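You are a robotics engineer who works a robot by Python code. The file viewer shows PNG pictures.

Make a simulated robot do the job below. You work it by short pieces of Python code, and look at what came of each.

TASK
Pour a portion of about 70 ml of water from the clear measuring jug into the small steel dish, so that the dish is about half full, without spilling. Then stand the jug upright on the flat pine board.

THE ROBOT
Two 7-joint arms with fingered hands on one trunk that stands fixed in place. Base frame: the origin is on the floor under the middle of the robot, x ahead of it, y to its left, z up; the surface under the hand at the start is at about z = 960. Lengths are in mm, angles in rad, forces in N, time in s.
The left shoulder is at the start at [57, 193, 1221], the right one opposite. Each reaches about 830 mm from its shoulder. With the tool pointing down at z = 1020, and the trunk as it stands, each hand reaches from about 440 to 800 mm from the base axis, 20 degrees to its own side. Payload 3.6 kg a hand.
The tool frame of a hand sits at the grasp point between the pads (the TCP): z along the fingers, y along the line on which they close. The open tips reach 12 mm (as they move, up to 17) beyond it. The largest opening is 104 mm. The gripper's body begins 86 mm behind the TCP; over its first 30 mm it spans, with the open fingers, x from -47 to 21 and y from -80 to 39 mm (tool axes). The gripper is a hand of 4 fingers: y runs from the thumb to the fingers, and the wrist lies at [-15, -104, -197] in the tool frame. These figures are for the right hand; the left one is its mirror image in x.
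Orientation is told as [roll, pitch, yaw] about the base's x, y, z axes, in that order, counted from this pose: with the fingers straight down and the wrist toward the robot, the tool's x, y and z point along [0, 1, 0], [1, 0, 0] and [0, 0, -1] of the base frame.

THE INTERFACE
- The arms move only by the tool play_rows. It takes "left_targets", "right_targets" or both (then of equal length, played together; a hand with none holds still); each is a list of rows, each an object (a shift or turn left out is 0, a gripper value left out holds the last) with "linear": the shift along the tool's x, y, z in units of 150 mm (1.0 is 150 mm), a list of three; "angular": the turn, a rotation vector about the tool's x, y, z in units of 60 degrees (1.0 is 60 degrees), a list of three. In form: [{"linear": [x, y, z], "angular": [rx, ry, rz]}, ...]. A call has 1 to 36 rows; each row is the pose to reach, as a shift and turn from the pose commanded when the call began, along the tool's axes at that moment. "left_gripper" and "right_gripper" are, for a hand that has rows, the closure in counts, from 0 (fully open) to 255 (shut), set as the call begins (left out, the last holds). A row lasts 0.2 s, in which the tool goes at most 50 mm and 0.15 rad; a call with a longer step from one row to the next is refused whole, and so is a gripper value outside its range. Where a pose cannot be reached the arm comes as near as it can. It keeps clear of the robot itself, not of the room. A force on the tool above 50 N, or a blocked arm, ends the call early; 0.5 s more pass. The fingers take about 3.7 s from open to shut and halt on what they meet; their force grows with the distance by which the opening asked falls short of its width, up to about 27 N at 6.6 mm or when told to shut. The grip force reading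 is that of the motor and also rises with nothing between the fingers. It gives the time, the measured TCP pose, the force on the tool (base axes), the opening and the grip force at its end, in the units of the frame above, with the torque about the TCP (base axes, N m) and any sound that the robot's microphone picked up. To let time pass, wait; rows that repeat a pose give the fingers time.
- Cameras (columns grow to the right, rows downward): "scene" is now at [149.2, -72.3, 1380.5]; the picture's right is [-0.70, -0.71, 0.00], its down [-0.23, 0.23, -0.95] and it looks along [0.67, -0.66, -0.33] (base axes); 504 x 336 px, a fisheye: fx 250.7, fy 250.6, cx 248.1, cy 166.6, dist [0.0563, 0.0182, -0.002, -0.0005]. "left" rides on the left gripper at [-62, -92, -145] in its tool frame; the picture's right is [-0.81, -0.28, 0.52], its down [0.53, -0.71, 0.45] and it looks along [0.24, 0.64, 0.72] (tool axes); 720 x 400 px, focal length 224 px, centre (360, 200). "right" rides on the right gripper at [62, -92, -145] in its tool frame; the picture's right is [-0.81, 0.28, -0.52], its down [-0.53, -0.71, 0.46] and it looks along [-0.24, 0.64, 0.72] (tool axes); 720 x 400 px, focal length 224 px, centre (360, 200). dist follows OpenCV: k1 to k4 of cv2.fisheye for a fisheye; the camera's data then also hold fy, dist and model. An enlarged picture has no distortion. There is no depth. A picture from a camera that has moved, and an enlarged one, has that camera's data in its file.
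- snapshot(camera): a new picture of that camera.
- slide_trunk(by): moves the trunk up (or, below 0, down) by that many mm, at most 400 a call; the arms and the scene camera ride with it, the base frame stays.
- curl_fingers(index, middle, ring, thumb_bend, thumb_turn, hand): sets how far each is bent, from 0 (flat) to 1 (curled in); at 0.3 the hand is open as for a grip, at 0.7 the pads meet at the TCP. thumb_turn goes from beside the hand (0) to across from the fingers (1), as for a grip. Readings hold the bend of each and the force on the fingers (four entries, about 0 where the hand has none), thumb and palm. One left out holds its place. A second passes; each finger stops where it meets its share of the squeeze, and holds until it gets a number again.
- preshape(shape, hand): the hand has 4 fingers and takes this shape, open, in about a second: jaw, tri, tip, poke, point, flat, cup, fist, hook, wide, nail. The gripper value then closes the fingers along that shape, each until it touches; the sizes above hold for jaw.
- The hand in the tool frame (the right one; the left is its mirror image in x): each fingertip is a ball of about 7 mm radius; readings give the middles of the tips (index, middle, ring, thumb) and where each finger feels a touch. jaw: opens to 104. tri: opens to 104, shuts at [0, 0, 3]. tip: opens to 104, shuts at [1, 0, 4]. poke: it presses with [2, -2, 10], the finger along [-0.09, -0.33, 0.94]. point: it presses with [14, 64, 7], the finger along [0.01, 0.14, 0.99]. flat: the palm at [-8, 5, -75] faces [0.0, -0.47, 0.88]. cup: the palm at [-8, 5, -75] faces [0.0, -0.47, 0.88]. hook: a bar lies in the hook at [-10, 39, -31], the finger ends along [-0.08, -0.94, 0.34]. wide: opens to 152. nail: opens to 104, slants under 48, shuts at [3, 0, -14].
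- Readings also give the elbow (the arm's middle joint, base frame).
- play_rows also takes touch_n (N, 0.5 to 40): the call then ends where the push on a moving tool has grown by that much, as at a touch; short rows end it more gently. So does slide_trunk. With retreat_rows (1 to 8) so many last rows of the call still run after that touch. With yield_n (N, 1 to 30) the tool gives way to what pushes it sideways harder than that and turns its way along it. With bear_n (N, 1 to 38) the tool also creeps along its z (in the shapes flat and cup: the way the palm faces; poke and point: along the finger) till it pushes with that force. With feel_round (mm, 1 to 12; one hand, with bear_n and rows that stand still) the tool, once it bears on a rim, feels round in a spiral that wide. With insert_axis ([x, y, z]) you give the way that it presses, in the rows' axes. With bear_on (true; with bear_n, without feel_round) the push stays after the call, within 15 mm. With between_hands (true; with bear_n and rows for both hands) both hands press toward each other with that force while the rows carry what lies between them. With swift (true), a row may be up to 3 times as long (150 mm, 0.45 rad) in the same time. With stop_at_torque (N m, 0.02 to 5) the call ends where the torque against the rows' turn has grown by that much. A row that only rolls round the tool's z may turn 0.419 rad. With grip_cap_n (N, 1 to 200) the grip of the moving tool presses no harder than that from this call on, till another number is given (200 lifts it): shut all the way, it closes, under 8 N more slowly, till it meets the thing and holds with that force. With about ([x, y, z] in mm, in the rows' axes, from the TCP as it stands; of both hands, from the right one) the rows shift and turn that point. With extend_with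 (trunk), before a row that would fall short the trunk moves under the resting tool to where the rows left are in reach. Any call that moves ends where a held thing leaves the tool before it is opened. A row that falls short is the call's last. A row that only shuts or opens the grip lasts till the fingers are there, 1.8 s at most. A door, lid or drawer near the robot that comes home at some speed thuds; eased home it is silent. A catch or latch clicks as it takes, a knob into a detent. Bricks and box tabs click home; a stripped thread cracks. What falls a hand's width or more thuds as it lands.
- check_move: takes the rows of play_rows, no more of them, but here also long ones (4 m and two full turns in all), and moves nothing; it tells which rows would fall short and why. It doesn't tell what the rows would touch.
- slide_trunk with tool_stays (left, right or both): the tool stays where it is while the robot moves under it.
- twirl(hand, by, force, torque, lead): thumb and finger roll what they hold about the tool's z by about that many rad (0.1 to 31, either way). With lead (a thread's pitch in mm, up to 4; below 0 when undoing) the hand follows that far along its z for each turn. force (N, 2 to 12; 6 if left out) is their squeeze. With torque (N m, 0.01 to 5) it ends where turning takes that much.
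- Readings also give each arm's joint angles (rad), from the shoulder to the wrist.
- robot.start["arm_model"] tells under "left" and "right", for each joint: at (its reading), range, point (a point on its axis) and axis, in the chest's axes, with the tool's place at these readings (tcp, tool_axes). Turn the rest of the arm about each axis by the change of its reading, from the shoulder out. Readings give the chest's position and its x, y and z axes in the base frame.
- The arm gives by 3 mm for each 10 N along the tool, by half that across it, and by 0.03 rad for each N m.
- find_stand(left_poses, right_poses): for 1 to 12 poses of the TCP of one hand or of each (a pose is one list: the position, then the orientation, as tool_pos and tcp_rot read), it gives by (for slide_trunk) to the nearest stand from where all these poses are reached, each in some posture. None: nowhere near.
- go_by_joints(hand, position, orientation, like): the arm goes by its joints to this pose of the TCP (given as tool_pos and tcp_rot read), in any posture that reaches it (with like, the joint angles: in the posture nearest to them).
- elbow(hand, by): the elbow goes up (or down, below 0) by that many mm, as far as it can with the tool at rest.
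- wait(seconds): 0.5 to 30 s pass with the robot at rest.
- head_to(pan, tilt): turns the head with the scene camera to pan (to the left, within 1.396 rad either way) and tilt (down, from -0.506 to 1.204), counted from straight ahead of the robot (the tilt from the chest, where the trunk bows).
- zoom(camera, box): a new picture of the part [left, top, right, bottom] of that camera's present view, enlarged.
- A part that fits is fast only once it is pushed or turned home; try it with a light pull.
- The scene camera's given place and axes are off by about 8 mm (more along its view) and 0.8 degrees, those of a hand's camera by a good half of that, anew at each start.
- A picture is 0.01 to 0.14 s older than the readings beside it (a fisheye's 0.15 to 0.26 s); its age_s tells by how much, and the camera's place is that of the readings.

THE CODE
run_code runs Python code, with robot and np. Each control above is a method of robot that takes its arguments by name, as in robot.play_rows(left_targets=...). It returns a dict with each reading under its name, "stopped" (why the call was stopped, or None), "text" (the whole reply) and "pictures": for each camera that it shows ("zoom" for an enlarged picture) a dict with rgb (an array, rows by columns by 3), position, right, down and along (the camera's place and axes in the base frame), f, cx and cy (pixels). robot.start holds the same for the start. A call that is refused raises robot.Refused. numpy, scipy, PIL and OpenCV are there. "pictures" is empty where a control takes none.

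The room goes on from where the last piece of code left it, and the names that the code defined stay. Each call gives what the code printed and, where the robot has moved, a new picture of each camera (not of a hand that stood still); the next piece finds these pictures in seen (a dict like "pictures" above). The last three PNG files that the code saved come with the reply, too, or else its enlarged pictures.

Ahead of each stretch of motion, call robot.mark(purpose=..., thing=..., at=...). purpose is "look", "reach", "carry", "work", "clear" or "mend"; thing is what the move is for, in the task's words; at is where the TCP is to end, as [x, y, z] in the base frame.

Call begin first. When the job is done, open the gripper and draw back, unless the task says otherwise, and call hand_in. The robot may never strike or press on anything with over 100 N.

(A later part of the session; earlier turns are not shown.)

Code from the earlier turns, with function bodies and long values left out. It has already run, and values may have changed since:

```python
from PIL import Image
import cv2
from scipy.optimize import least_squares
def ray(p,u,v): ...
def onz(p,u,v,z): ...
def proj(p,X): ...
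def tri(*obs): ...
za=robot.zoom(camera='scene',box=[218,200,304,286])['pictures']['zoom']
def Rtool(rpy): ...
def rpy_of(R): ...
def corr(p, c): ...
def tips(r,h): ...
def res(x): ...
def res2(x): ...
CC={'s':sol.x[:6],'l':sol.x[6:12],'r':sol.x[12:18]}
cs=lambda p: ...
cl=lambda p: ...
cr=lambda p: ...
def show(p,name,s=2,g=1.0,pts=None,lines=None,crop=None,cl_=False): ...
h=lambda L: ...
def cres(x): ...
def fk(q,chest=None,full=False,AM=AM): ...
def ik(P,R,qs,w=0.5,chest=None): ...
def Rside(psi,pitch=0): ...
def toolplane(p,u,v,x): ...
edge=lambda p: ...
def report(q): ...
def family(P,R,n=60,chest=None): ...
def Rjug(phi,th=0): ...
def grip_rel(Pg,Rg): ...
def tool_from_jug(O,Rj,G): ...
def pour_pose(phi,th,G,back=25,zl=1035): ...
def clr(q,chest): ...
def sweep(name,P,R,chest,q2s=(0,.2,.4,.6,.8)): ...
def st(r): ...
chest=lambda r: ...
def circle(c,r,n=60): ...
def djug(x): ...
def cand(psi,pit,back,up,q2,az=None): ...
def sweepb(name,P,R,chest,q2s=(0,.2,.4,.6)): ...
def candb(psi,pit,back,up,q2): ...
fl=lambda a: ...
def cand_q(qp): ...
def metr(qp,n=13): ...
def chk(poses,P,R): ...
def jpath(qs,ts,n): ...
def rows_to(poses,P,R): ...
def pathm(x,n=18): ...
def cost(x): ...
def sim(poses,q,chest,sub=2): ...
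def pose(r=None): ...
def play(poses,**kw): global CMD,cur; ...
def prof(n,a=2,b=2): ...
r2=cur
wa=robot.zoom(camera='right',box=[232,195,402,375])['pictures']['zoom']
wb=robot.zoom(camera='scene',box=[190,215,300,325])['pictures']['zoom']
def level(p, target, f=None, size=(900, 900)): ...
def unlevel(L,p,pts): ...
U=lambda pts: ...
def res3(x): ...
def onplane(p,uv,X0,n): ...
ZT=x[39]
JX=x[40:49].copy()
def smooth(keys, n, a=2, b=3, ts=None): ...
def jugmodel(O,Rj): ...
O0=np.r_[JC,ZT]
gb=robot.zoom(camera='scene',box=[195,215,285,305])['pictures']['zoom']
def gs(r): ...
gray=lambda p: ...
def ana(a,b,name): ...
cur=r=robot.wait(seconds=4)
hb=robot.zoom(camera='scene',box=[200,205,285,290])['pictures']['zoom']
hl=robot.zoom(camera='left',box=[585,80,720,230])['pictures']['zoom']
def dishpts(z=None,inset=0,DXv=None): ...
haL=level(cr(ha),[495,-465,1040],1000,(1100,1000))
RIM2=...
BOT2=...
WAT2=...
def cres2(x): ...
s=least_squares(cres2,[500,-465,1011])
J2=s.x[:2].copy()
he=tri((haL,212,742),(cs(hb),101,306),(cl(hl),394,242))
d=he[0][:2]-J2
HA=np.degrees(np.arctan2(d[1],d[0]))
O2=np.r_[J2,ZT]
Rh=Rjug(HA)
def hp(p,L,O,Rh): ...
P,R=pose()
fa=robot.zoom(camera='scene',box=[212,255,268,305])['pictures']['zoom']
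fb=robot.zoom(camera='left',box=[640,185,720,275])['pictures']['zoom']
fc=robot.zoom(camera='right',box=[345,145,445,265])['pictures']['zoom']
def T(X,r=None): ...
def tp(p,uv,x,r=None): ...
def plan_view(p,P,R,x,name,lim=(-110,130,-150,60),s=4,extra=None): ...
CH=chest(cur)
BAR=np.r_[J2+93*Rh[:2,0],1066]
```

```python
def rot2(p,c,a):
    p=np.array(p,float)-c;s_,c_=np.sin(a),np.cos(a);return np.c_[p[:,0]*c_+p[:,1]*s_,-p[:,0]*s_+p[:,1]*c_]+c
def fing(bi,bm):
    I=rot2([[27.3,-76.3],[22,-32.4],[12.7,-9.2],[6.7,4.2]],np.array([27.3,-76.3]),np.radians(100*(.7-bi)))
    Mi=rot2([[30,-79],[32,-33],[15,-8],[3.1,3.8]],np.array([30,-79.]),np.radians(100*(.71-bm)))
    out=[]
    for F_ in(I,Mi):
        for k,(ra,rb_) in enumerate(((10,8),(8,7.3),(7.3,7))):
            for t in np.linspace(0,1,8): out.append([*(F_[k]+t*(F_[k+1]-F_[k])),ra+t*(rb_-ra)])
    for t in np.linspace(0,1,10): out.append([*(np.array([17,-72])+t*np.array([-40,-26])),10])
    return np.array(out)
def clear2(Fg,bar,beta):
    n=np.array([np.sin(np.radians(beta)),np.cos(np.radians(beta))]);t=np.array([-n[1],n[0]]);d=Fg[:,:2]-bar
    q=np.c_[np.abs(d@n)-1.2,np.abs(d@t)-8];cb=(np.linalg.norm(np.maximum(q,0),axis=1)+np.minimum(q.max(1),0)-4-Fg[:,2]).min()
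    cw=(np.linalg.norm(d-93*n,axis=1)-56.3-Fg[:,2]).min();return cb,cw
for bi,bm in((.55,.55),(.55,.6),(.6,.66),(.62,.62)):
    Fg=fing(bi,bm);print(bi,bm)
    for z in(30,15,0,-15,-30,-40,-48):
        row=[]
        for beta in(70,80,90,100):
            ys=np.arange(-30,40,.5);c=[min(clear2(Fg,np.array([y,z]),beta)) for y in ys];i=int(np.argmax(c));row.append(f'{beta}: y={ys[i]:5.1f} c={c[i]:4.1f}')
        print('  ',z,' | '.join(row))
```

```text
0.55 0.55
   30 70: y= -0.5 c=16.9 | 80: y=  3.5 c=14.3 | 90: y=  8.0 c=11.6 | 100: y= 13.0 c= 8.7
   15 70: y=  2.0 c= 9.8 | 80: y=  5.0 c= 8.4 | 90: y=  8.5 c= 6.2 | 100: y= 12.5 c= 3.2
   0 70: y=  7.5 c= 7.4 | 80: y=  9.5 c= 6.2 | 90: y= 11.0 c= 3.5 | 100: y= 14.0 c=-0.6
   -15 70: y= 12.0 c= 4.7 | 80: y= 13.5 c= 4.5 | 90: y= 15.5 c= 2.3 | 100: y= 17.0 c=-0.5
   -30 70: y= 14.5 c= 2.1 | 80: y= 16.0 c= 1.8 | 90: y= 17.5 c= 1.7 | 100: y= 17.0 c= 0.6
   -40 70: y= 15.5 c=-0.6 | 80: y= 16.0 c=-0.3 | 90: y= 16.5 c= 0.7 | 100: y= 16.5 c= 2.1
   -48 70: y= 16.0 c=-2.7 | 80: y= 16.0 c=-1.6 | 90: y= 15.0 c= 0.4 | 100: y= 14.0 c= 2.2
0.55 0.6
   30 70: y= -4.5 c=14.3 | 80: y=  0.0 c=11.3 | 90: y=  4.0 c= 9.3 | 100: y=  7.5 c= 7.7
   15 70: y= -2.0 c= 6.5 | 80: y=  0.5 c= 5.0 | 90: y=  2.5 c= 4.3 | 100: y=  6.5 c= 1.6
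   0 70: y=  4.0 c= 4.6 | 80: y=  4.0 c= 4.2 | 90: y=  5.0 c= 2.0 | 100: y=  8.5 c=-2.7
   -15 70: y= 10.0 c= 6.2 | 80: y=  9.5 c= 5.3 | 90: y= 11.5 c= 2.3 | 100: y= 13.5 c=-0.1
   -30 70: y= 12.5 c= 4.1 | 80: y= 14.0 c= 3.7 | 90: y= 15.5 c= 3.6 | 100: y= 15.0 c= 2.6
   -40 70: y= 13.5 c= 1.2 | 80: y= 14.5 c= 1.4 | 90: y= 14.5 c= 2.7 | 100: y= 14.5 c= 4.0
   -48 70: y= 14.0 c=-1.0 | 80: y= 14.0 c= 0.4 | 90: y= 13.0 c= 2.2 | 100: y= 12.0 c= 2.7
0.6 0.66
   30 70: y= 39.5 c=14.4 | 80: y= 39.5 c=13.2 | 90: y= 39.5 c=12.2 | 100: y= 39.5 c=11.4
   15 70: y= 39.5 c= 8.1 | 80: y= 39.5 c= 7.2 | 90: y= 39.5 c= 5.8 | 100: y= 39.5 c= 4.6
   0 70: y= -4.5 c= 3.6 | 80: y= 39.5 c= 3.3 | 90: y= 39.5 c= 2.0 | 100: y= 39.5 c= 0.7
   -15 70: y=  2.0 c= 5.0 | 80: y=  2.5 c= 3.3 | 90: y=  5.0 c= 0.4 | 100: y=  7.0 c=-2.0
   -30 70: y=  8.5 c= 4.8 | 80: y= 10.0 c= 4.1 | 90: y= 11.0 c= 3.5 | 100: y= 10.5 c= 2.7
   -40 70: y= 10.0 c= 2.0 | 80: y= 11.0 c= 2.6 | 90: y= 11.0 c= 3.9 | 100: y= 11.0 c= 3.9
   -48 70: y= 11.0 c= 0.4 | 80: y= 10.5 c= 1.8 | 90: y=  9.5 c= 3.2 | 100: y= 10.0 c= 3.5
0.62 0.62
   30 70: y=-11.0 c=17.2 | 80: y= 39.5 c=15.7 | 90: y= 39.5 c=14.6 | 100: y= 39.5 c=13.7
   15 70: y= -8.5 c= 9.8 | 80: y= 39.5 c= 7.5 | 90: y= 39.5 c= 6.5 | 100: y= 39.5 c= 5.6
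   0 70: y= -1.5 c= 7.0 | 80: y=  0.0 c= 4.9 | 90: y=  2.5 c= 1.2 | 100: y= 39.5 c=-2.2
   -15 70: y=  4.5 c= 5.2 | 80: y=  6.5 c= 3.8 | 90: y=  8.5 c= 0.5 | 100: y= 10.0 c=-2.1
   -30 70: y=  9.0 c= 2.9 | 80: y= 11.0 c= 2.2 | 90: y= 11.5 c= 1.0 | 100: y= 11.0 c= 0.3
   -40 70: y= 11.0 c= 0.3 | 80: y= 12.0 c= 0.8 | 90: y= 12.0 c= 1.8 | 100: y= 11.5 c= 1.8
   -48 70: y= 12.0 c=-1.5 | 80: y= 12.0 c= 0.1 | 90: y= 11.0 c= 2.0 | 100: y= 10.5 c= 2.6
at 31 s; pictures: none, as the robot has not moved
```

```python
ZH=1062
def hpose(y,z,beta,pitch=1,zh=None):
    R=Rside(HA-180+beta,pitch);B=np.r_[J2+93*Rjug(HA)[:2,0],ZH if zh is None else zh];return B-R@[0,y,z],R
CMD=pose();P,R=CMD
tgt=hpose(0,35,77,3)
mid=((P+tgt[0])/2-14*R[:,2]+[0,0,2],Rside(-51,7))
path=smooth([CMD,mid,tgt],10,2,3)
print(chk(path,*CMD),[round(np.linalg.norm(p[:2]-J2)) for p,_ in path])
robot.mark(purpose='mend',thing='clear measuring jug',at=fl(hpose(12.8,-48,92)[0]))
r=play(path,right_gripper=180)
cur=r=robot.curl_fingers(index=.55,middle=.585,ring=.55,thumb_bend=.35,hand='right');gs(r)
```

```text
every row is in reach [71, 74, 80, 85, 88, 93, 98, 102, 105, 106]
t 33.3 stop None err [ 0.4  1.  -0.6] [ 0.003 -0.003  0.003] q [0.801, -0.01, -0.136, 0.955, 1.684, 1.719, -0.059] F [0.8, -0.2, 0.2]
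right_finger_gap 64.8
right_grip_force 0.1
right_bend [0.55, 0.58, 0.55, 0.36, 1.0]
right_finger forces [0.0, 0.0, 0.0, 0.0, 0.0, 0.0]
right_fingertips [[6.2, 26.1, 4.0], [-10.5, 23.3, 4.0], [-26.9, 27.9, 0.5], [-3.0, -53.0, 2.3]]
right_mean force [0.08, 0.27, 0.2]
right_torque [0.0, 0.02, 0.0]
at 34 s; pictures: scene, right
```

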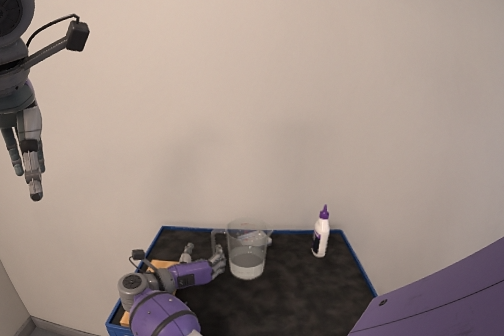

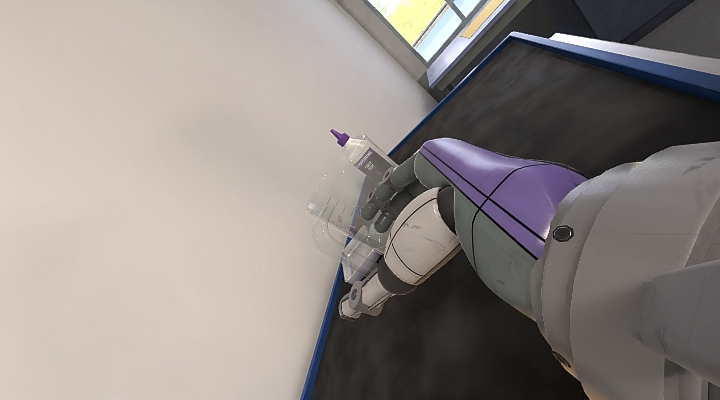

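```python
ia=robot.zoom(camera='scene',box=[180,218,250,288])['pictures']['zoom']
il=robot.zoom(camera='left',box=[580,115,700,215])['pictures']['zoom']
ir=robot.zoom(camera='right',box=[295,130,425,285])['pictures']['zoom']
def jm2(O,Rj):
    t=np.linspace(0,2*np.pi,24);el=lambda z:np.c_[-93+5.2*np.cos(t),12*np.sin(t),0*t+z]
    m=jugmodel(O,Rj);return [np.r_[m[0],m[1]],O+np.r_[el(40),el(110)]@Rj.T,m[2]]
RJ2=Rjug(HA-180);M=jm2(O2,RJ2)+[tips(cur,'right')]
irL=level(cr(ir),[530,-435,1070],1300,(1100,1000))
show(cs(ia),'a.png',2,.75,pts=M);show(cl(il),'b.png',2,.65,pts=M);show(irL,'c.png',1,.9,pts=M,cl_=True)
```

```text
at 34 s; pictures: a.png, b.png, c.png
```

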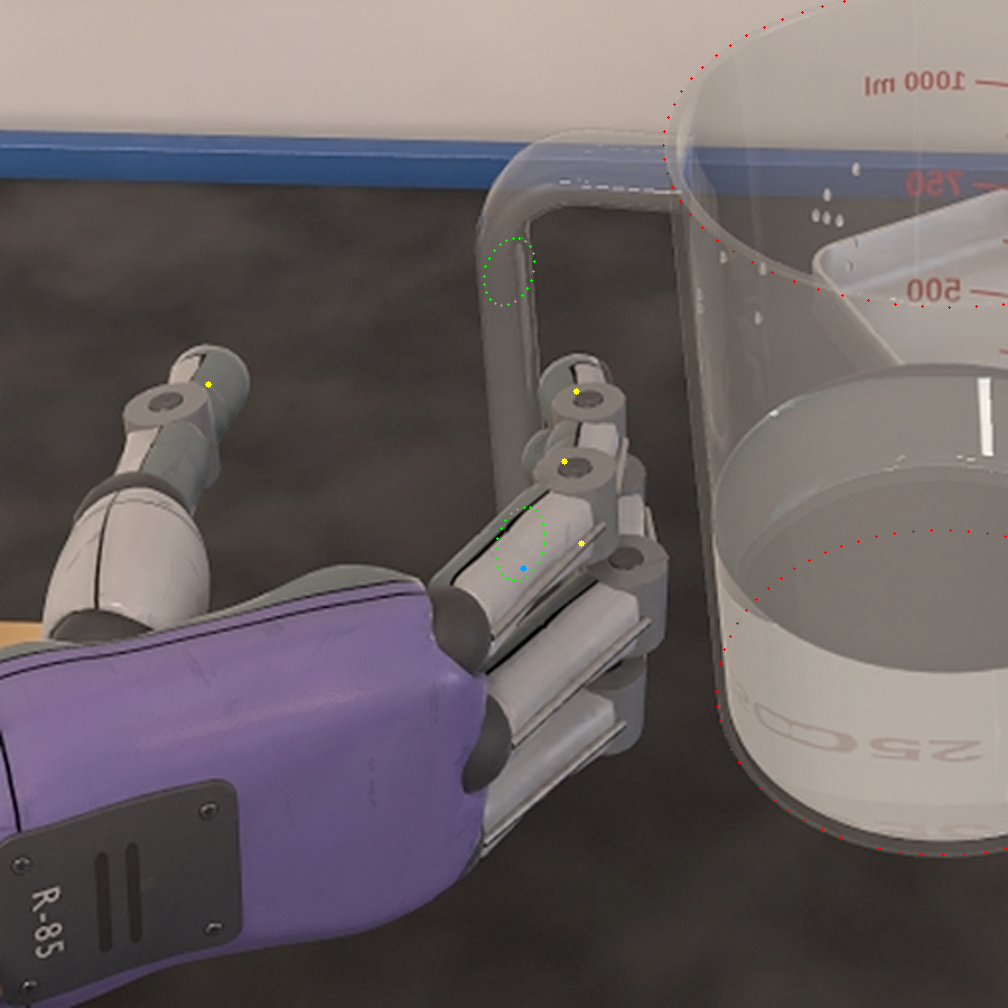

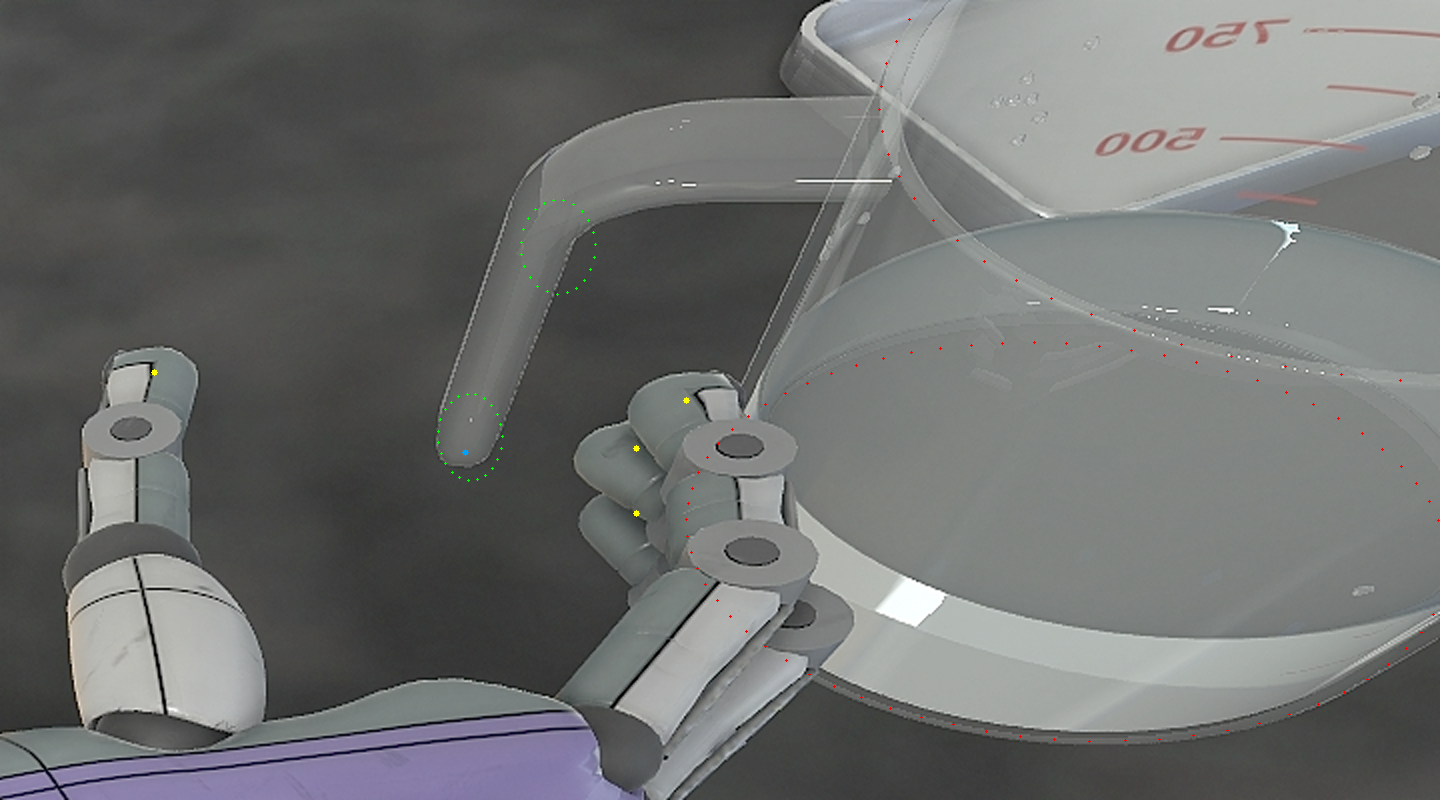

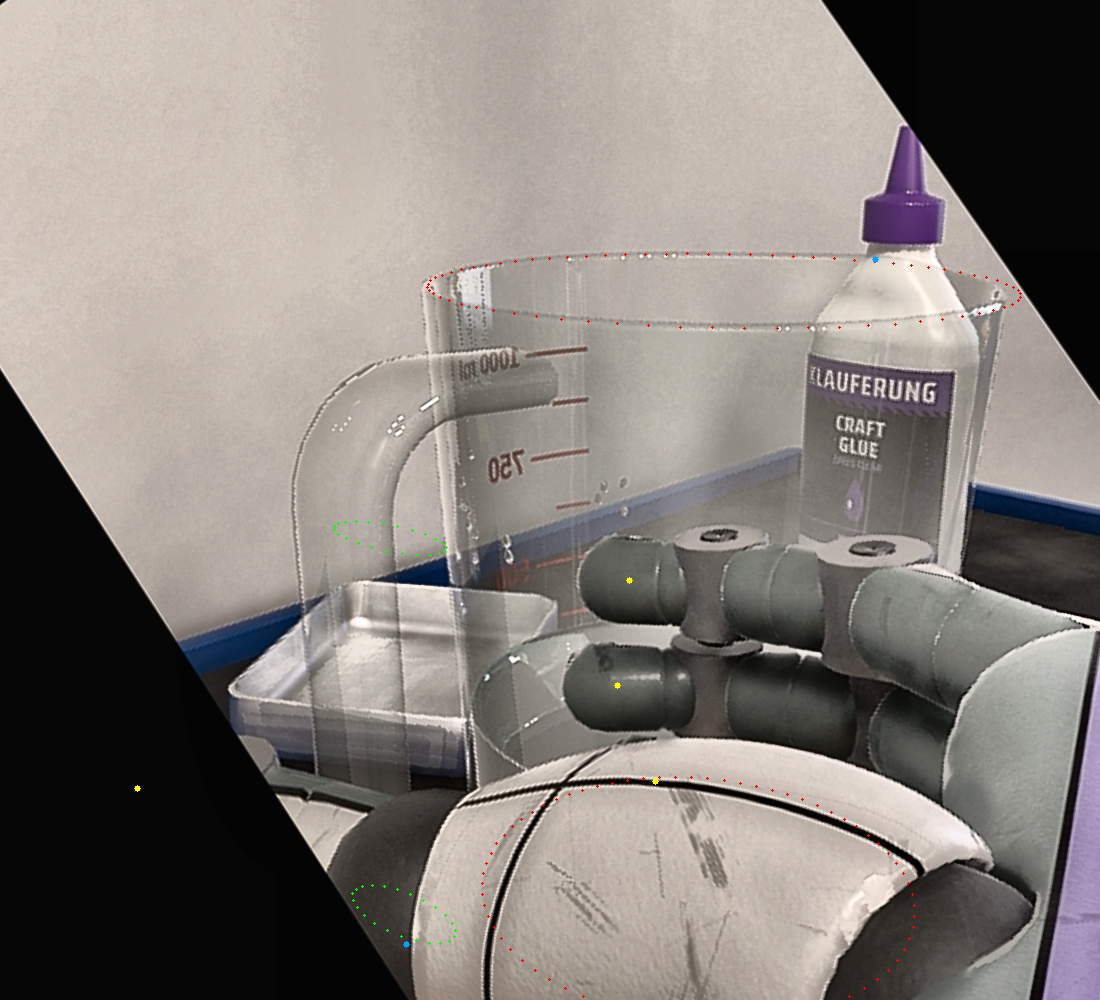

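```python
EDG=[(irL,[(293,510),(391,510),(316,770),(410,770)]),(cs(ia),h([(482,330),(535,330),(495,470)])),(cl(il),h([(484,265),(558,265),(446,380),(515,380)])),(haL,[(120,500),(176,500),(175,690),(222,690)]),(cs(hb),h([(167,430),(213,430),(178,580),(224,580)]))]
SID=[(irL,[(427,350),(447,560),(990,400),(972,520)]),(cs(ia),h([(678,260),(697,450),(715,650)])),(cl(il),h([(820,210),(770,330)])),(haL,[(318,400),(362,660),(806,380)]),(cs(hb),h([(335,420),(354,600),(779,480),(752,720)]))]
def hres(x):
    cx,cy,ha,rad,a,b=x;n=np.array([np.cos(ha),np.sin(ha)]);t=np.array([-n[1],n[0]]);B=np.array([cx,cy])+rad*n;r=[]
    for p,L in EDG:
        for uv in L:
            o,d=ray(p,*uv);m=np.array([-d[1],d[0]]);m/=np.linalg.norm(m);r.append(abs((B-o[:2])@m)-np.hypot(a*(m@n),b*(m@t)))
    for p,L in SID:
        for uv in L:
            o,d=ray(p,*uv);tt=([cx,cy]-o[:2])@d[:2]/(d[:2]@d[:2]);X=o+tt*d;r.append(np.linalg.norm(X[:2]-[cx,cy])-(JX[7]+(JX[8]-JX[7])*(X[2]-ZT)/144))
    return np.r_[r,.5*cres2([cx,cy,1011])]
s=least_squares(hres,[*J2,np.radians(45),93,5,10]);print(s.x,np.degrees(s.x[2]));print(s.fun[:35].round(1))
```

```text
[ 495.369 -474.407    0.752   94.245    5.107   12.034] 43.06291181536347
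[ 0.8 -1.  -0.6  0.6  0.9 -0.8 -0.5  0.8 -0.9 -0.9  0.8  1.  -0.8 -2.   1.4  0.8 -0.4 -0.3  1.   1.4  1.  -0.9 -0.6 -0.1 -0.5 -0.6  0.3 -0.7  0.   0.3  0.3
  0.6 -0.1  1.   0.9]
at 34 s; pictures: none, as the robot has not moved
```

```python
J2=s.x[:2].copy();HA=np.degrees(s.x[2]);O2=np.r_[J2,ZT];RJ2=Rjug(HA-180)
def hpose(y,z,beta,pitch=1,zh=None):
    R=Rside(HA-180+beta,pitch);B=np.r_[J2+93.8*Rjug(HA)[:2,0],ZH if zh is None else zh];return B-R@[0,y,z],R
CMD=pose();ZH=1063
keys=[CMD]+[hpose(*k) for k in[(1,15,80,2.5),(5.5,0,80,2),(11,-15,82,1.5),(15.5,-30,87,1),(15,-40,92,1),(13,-48,94,1)]]
path=smooth(keys,14,1,3);print(chk(path,*CMD));print(sim(path,np.array(cur['right_joint angles']),chest(cur))[[0,5,9,-1]])
Fg=fing(.55,.58)
for p,R in path:
    b=(np.r_[J2+93.8*Rjug(HA)[:2,0],ZH]-p)@R;n=RJ2[:,0]@R;print(b.round(1),np.round(clear2(Fg,b[1:],np.degrees(np.arctan2(n[1],n[2]))),1))
if chk(path,*CMD).startswith('every'):
    robot.mark(purpose='mend',thing='clear measuring jug',at=fl(path[-1][0]))
    r=play(path,touch_n=3);gs(r)
    ia=robot.zoom(camera='scene',box=[195,210,275,290])['pictures']['zoom']
    il=robot.zoom(camera='left',box=[590,105,710,205])['pictures']['zoom']
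    ir=robot.zoom(camera='right',box=[335,80,485,240])['pictures']['zoom']
    M=jm2(O2,RJ2)+[tips(cur,'right')]
    show(cs(ia),'a.png',2,.75,pts=M);show(cl(il),'b.png',2,.65,pts=M);show(level(cr(ir),[550,-425,1080],1100,(1100,1000)),'c.png',1,.9,pts=M,cl_=True)
```

```text
every row is in reach
[[ 0.822 -0.011 -0.131  0.919  1.685  1.722 -0.043]
 [ 1.071  0.01  -0.1    0.438  1.706  1.664  0.194]
 [ 1.038  0.052 -0.124  0.491  1.705  1.515  0.181]
 [ 0.946  0.096 -0.132  0.665  1.727  1.4    0.101]]
[ 1.6 -1.4 39.8] [21.5 14.5]
[ 0.9 -1.4 31. ] [15.4 10.2]
[ 0.4 -0.4 22.3] [10.4  7.1]
[-0.1  1.3 13.7] [7.6 5.3]
[-0.1  3.8  5.1] [6.6 5.3]
[-0.   6.7 -3.3] [5.2 5.6]
[  0.    9.7 -11.5] [5.7 4.8]
[ -0.   12.4 -18.8] [6.3 3.8]
[ -0.   14.6 -25.5] [4.7 2.9]
[ -0.   15.6 -31.7] [3.  2.3]
[ -0.   15.4 -37.1] [2.7 1.9]
[  0.   14.7 -41.9] [2.6 2. ]
[  0.   13.6 -45.9] [2.9 2.1]
[ -0.  13. -48.] [2.3 2. ]
t 38.6 stop None err [ 0.7  0.  -1.3] [-0.004  0.    -0.004] q [0.948, 0.099, -0.14, 0.656, 1.731, 1.403, 0.11] F [1.5, -0.1, -0.1]
right_finger_gap 65.2
right_grip_force 0.0
right_bend [0.55, 0.58, 0.55, 0.36, 1.0]
right_finger forces [0.0, 0.1, 0.1, 0.0, 0.1, 0.0]
right_fingertips [[6.2, 26.1, 4.0], [-10.5, 23.3, 4.0], [-26.9, 27.9, 0.5], [-3.0, -53.0, 2.3]]
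right_torque [0.01, 0.03, 0.01]
at 39 s; pictures: scene, right, a.png, b.png, c.png
```

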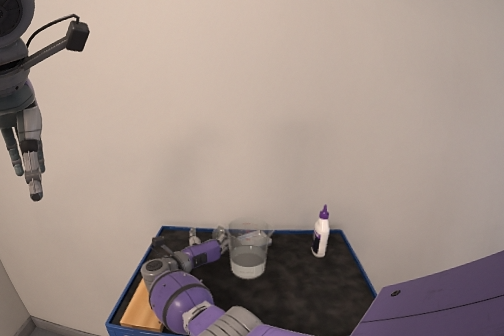

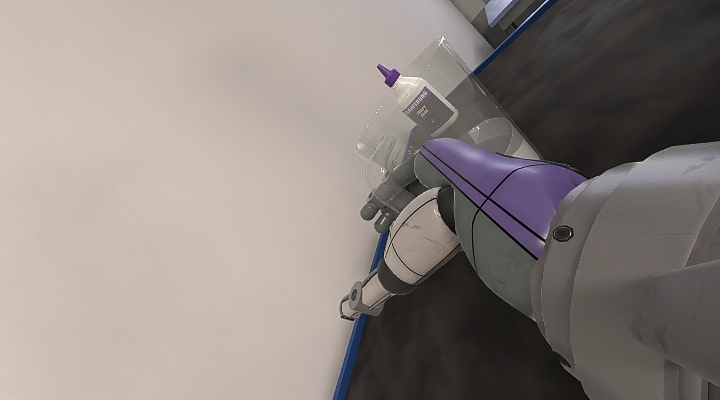

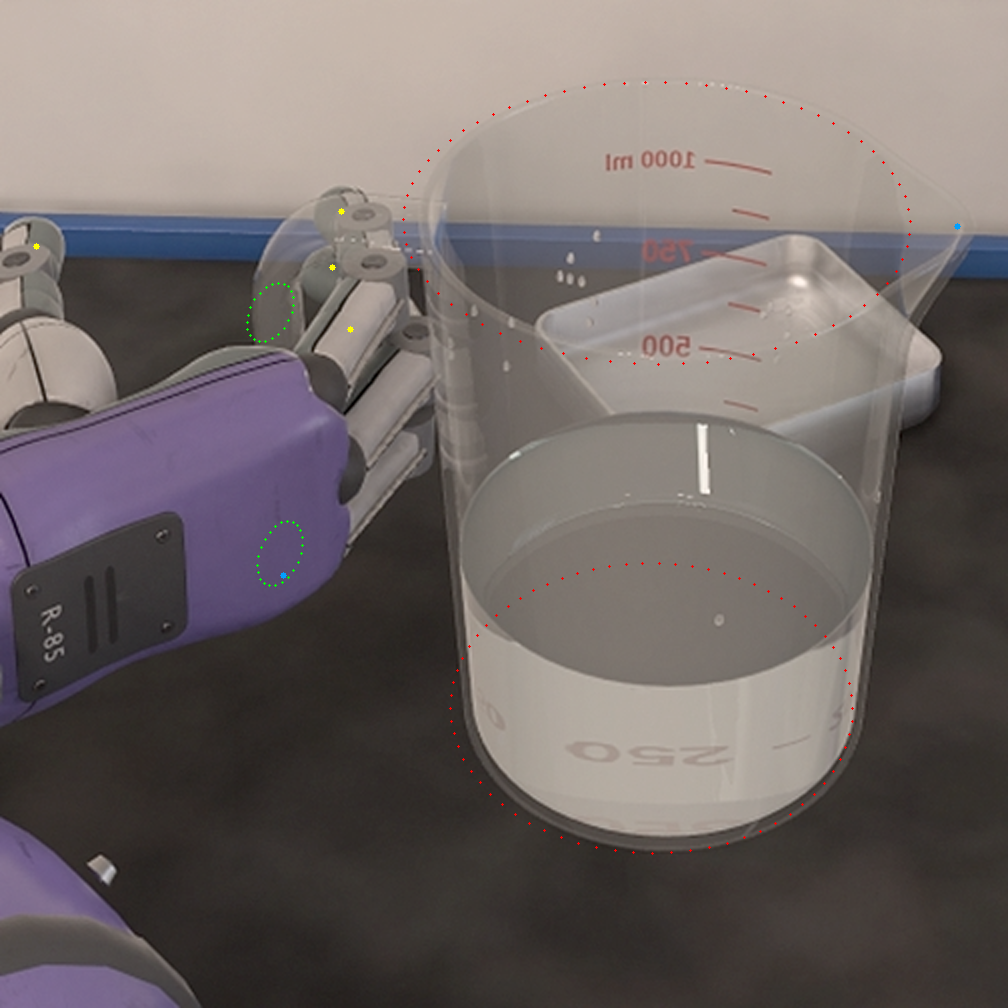

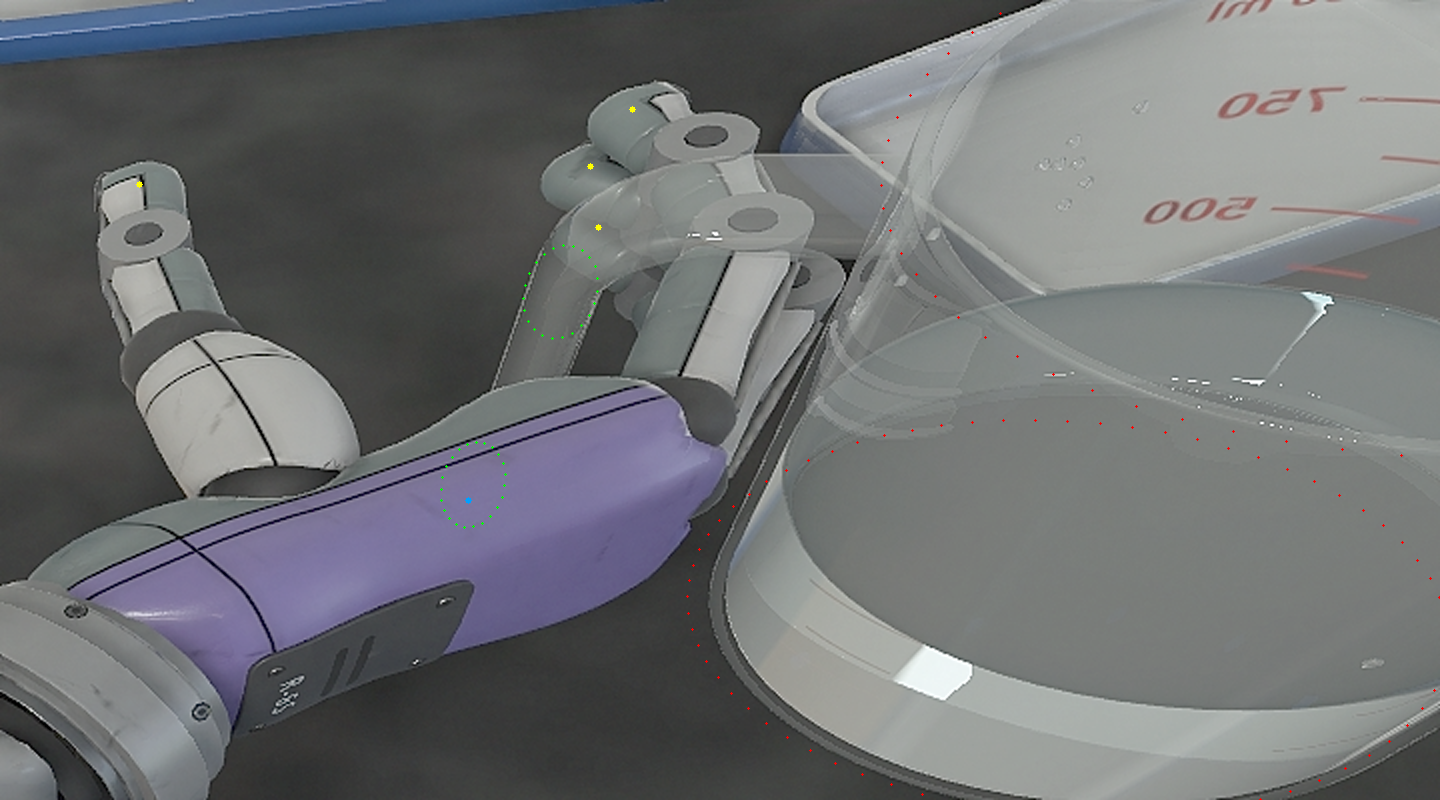

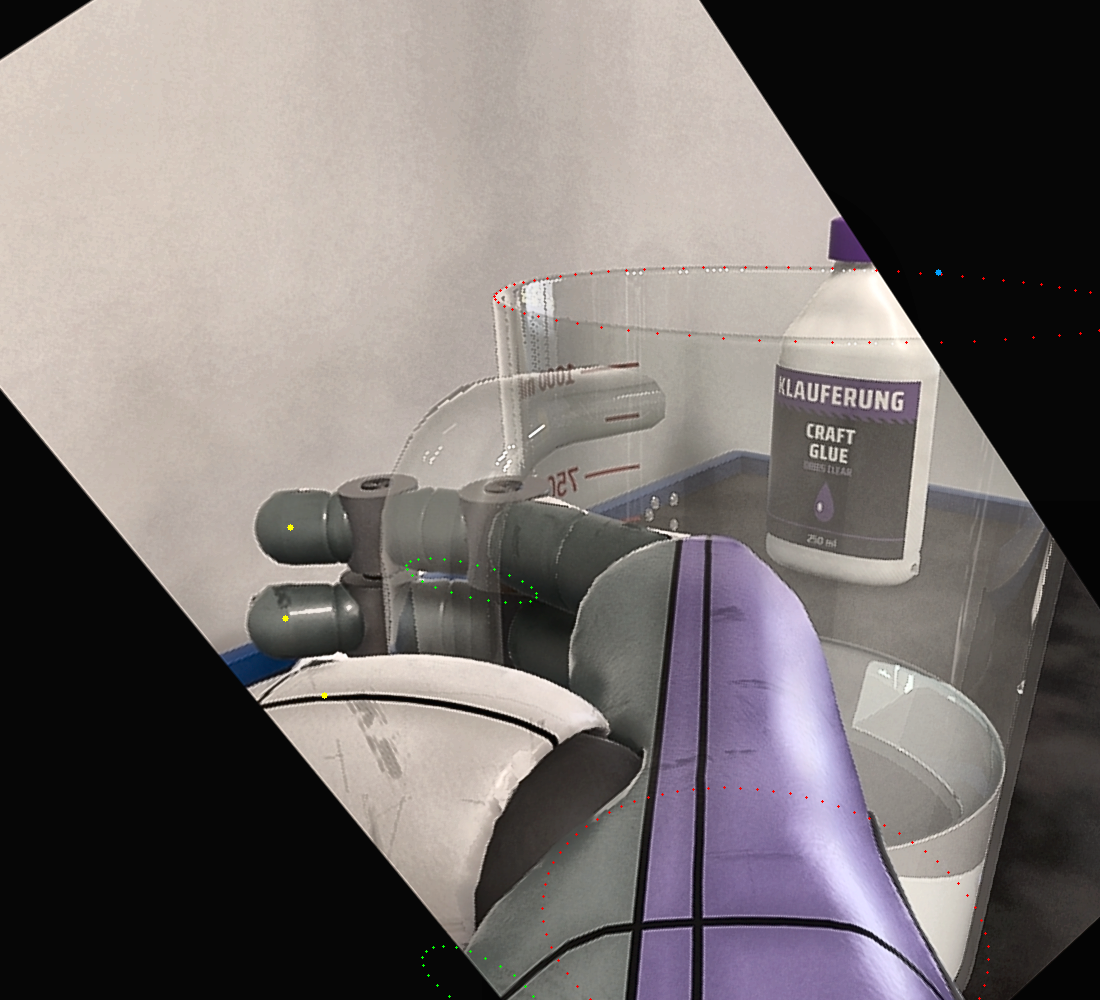

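```python
robot.mark(purpose='mend',thing='clear measuring jug',at=fl(CMD[0]))
cur=r=robot.curl_fingers(index=.82,middle=.82,ring=.82,hand='right');gs(r);print(r['stopped'],r['right_force'])
def look3():
    global ia,il,ir
    ia=robot.zoom(camera='scene',box=[195,210,275,290])['pictures']['zoom']
    il=robot.zoom(camera='left',box=[590,105,710,205])['pictures']['zoom']
    ir=robot.zoom(camera='right',box=[335,80,485,240])['pictures']['zoom']
    M=jm2(O2,RJ2)+[tips(cur,'right')]
    show(cs(ia),'a.png',2,.75,pts=M);show(cl(il),'b.png',2,.65,pts=M);show(level(cr(ir),[550,-425,1080],1100,(1100,1000)),'c.png',1,.9,pts=M,cl_=True)
look3()
```

```text
right_finger_gap 29.1
right_grip_force 0.2
right_bend [0.8, 0.81, 0.79, 0.37, 1.0]
right_finger forces [1.0, 0.0, 0.0, 0.0, 0.0, 0.0]
right_fingertips [[5.3, -12.4, -12.9], [-9.3, -11.0, -16.8], [-25.2, -11.4, -18.1], [-3.0, -53.0, 2.3]]
right_touch [[5.6, 11.7, -34.9], None, None, None]
right_mean force [-0.4, 0.01, 0.25]
right_torque [0.0, 0.03, 0.05]
None [0.3, -0.4, -0.7]
at 40 s; pictures: scene, right, a.png, b.png, c.png
```

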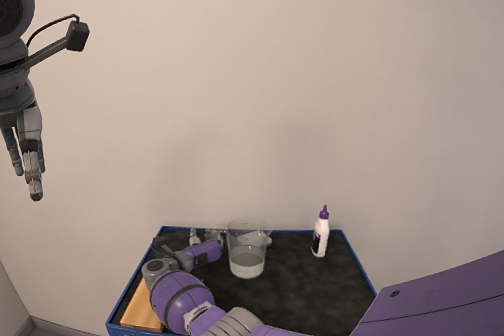

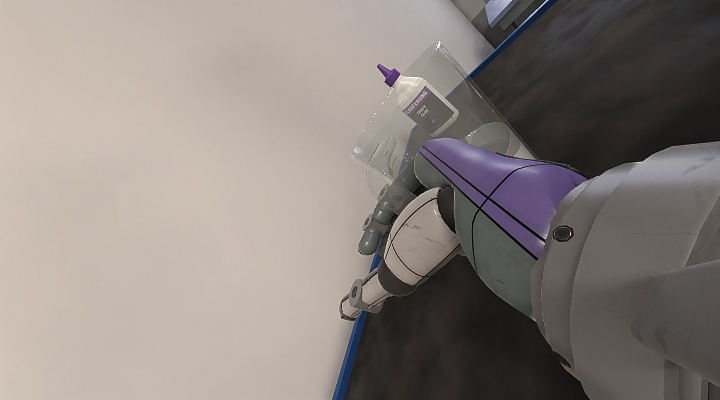

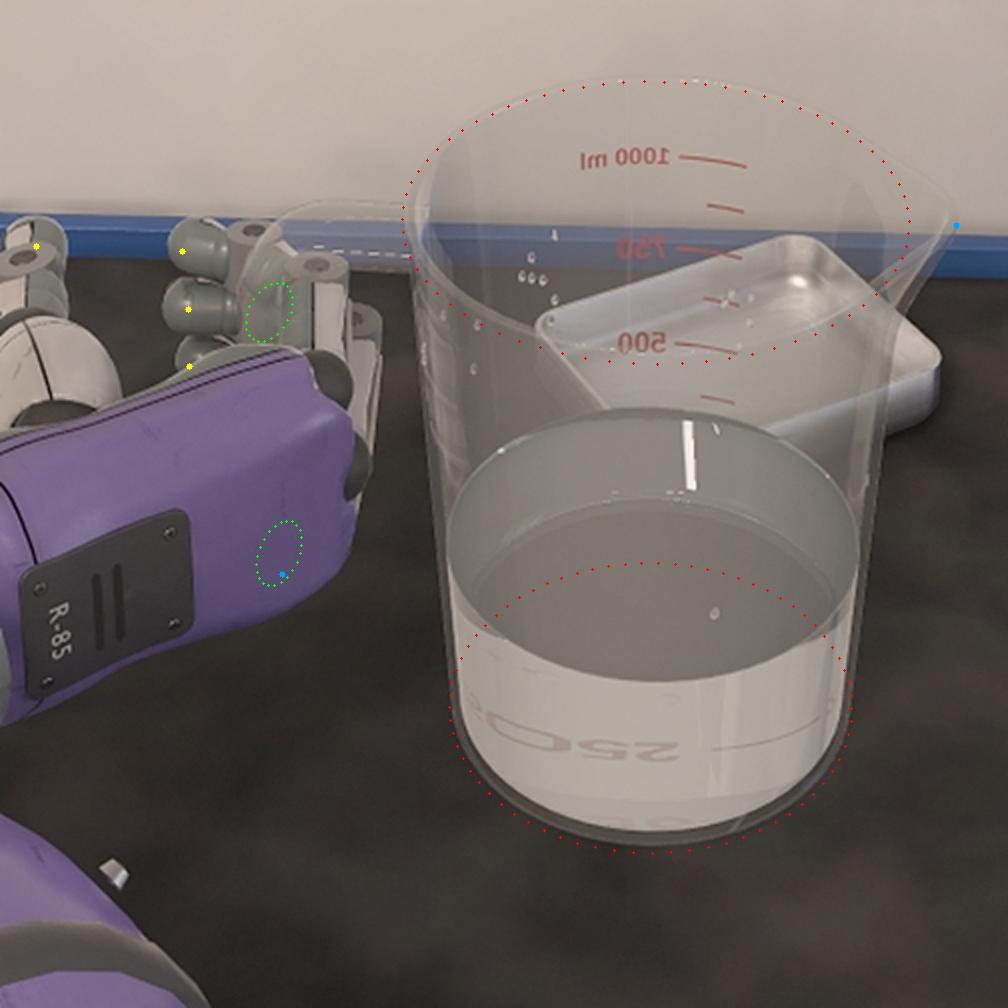

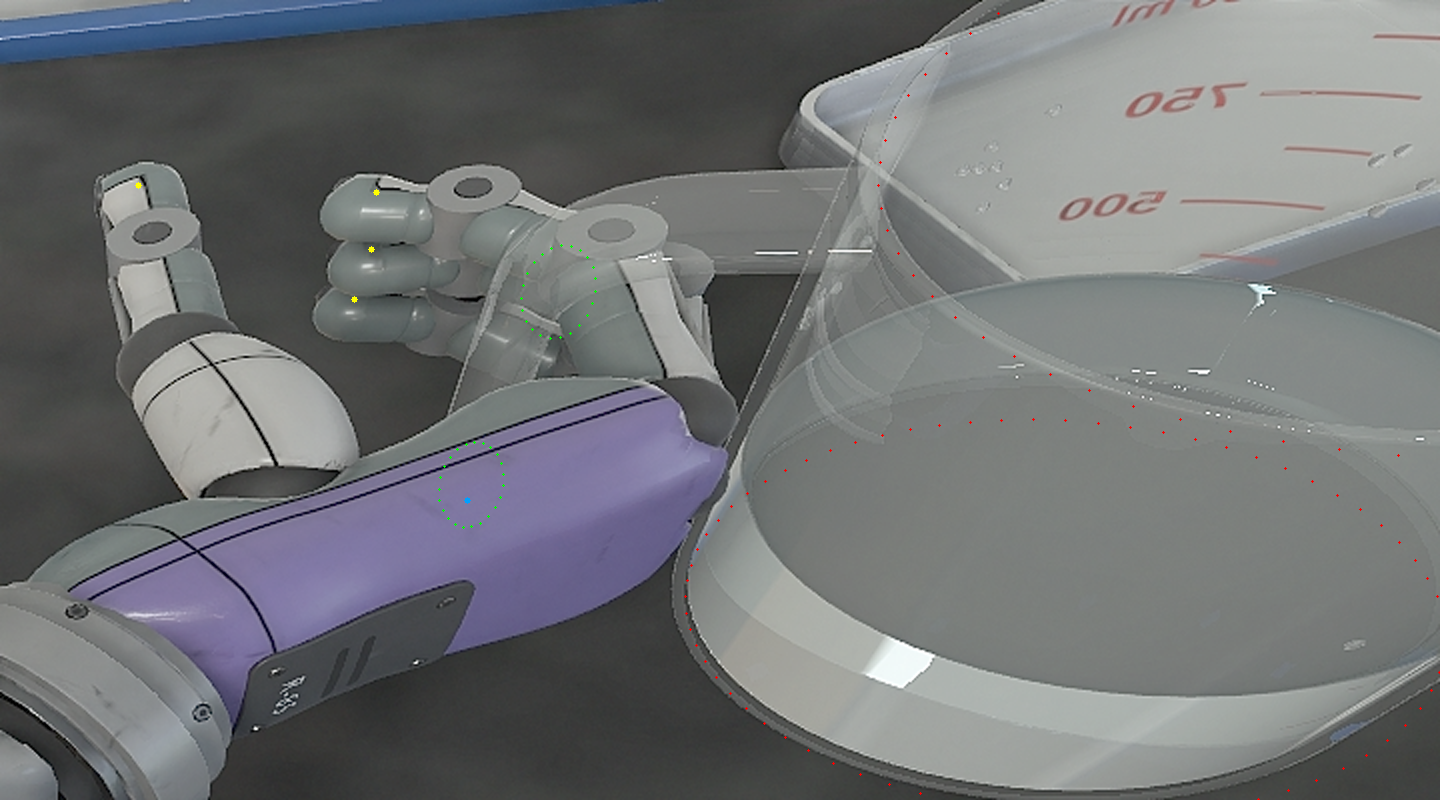

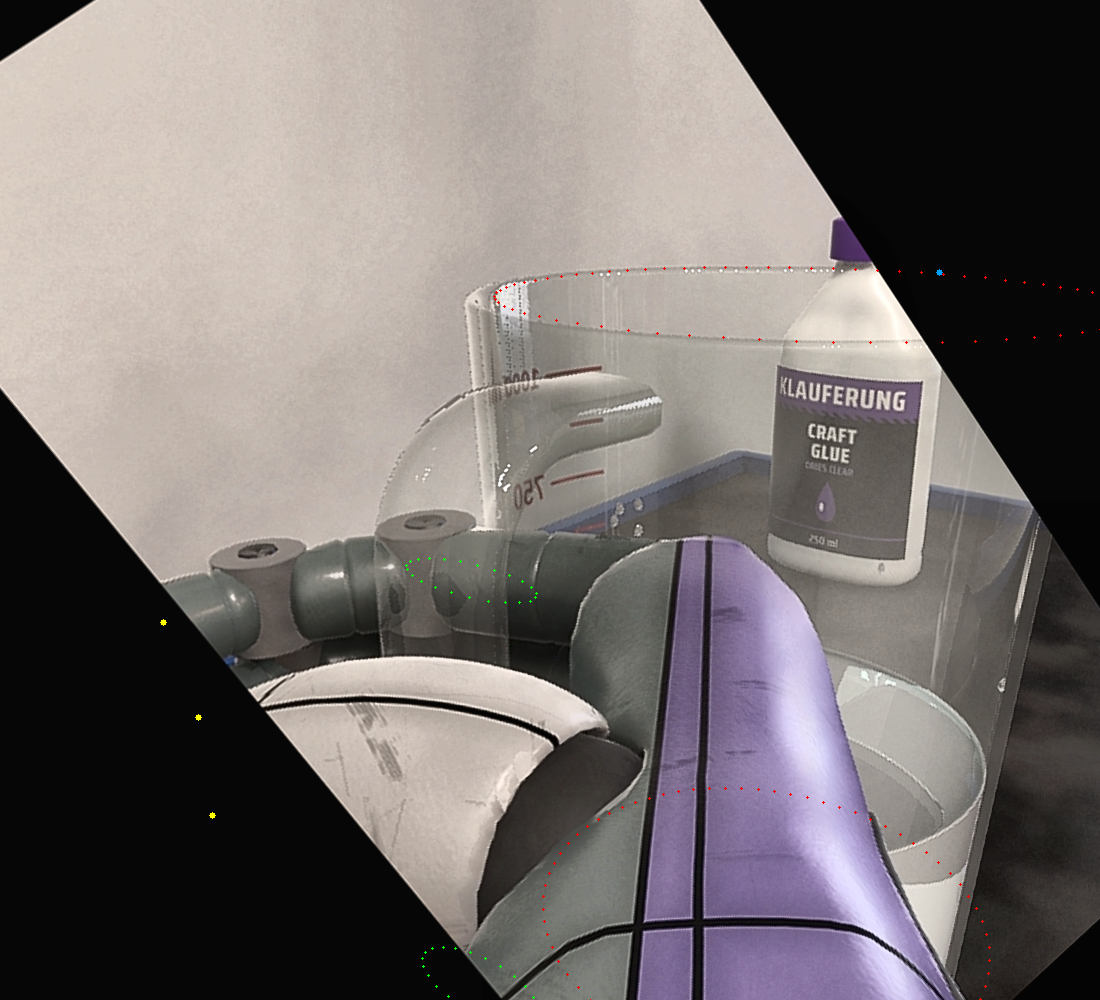

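```python
cur=r=robot.curl_fingers(index=1,middle=1,ring=1,hand='right');gs(r);print(r['stopped'],r['right_force'])
cur=r=robot.wait(seconds=1);gs(r)
look3()
```

```text
right_finger_gap 34.5
right_grip_force 0.7
right_bend [0.87, 0.93, 0.94, 0.35, 1.0]
right_finger forces [0.0, 0.1, 1.3, 0.1, 0.0, 0.0]
right_fingertips [[3.5, -17.3, -30.7], [-8.0, -16.8, -45.7], [-23.5, -24.8, -51.5], [-3.0, -53.0, 2.3]]
right_touch [None, None, [-29.7, 9.1, -47.7], None]
right_mean force [-0.71, -1.02, -0.35]
right_torque [-0.05, 0.05, 0.0]
None [0.8, -1.3, 0.0]
right_finger_gap 46.0
right_grip_force 1.0
right_bend [0.93, 0.99, 0.94, 0.35, 1.0]
right_finger forces [0.1, 0.1, 1.3, 0.0, 0.0, 0.0]
right_fingertips [[4.6, -14.9, -44.3], [-8.5, -9.0, -55.3], [-23.7, -24.4, -51.7], [-3.0, -53.0, 2.3]]
right_touch [None, None, [-28.5, 9.1, -47.9], None]
right_mean force [-0.27, -0.83, -0.27]
right_torque [-0.04, 0.01, 0.05]
at 42 s; pictures: scene, right, a.png, b.png, c.png
```

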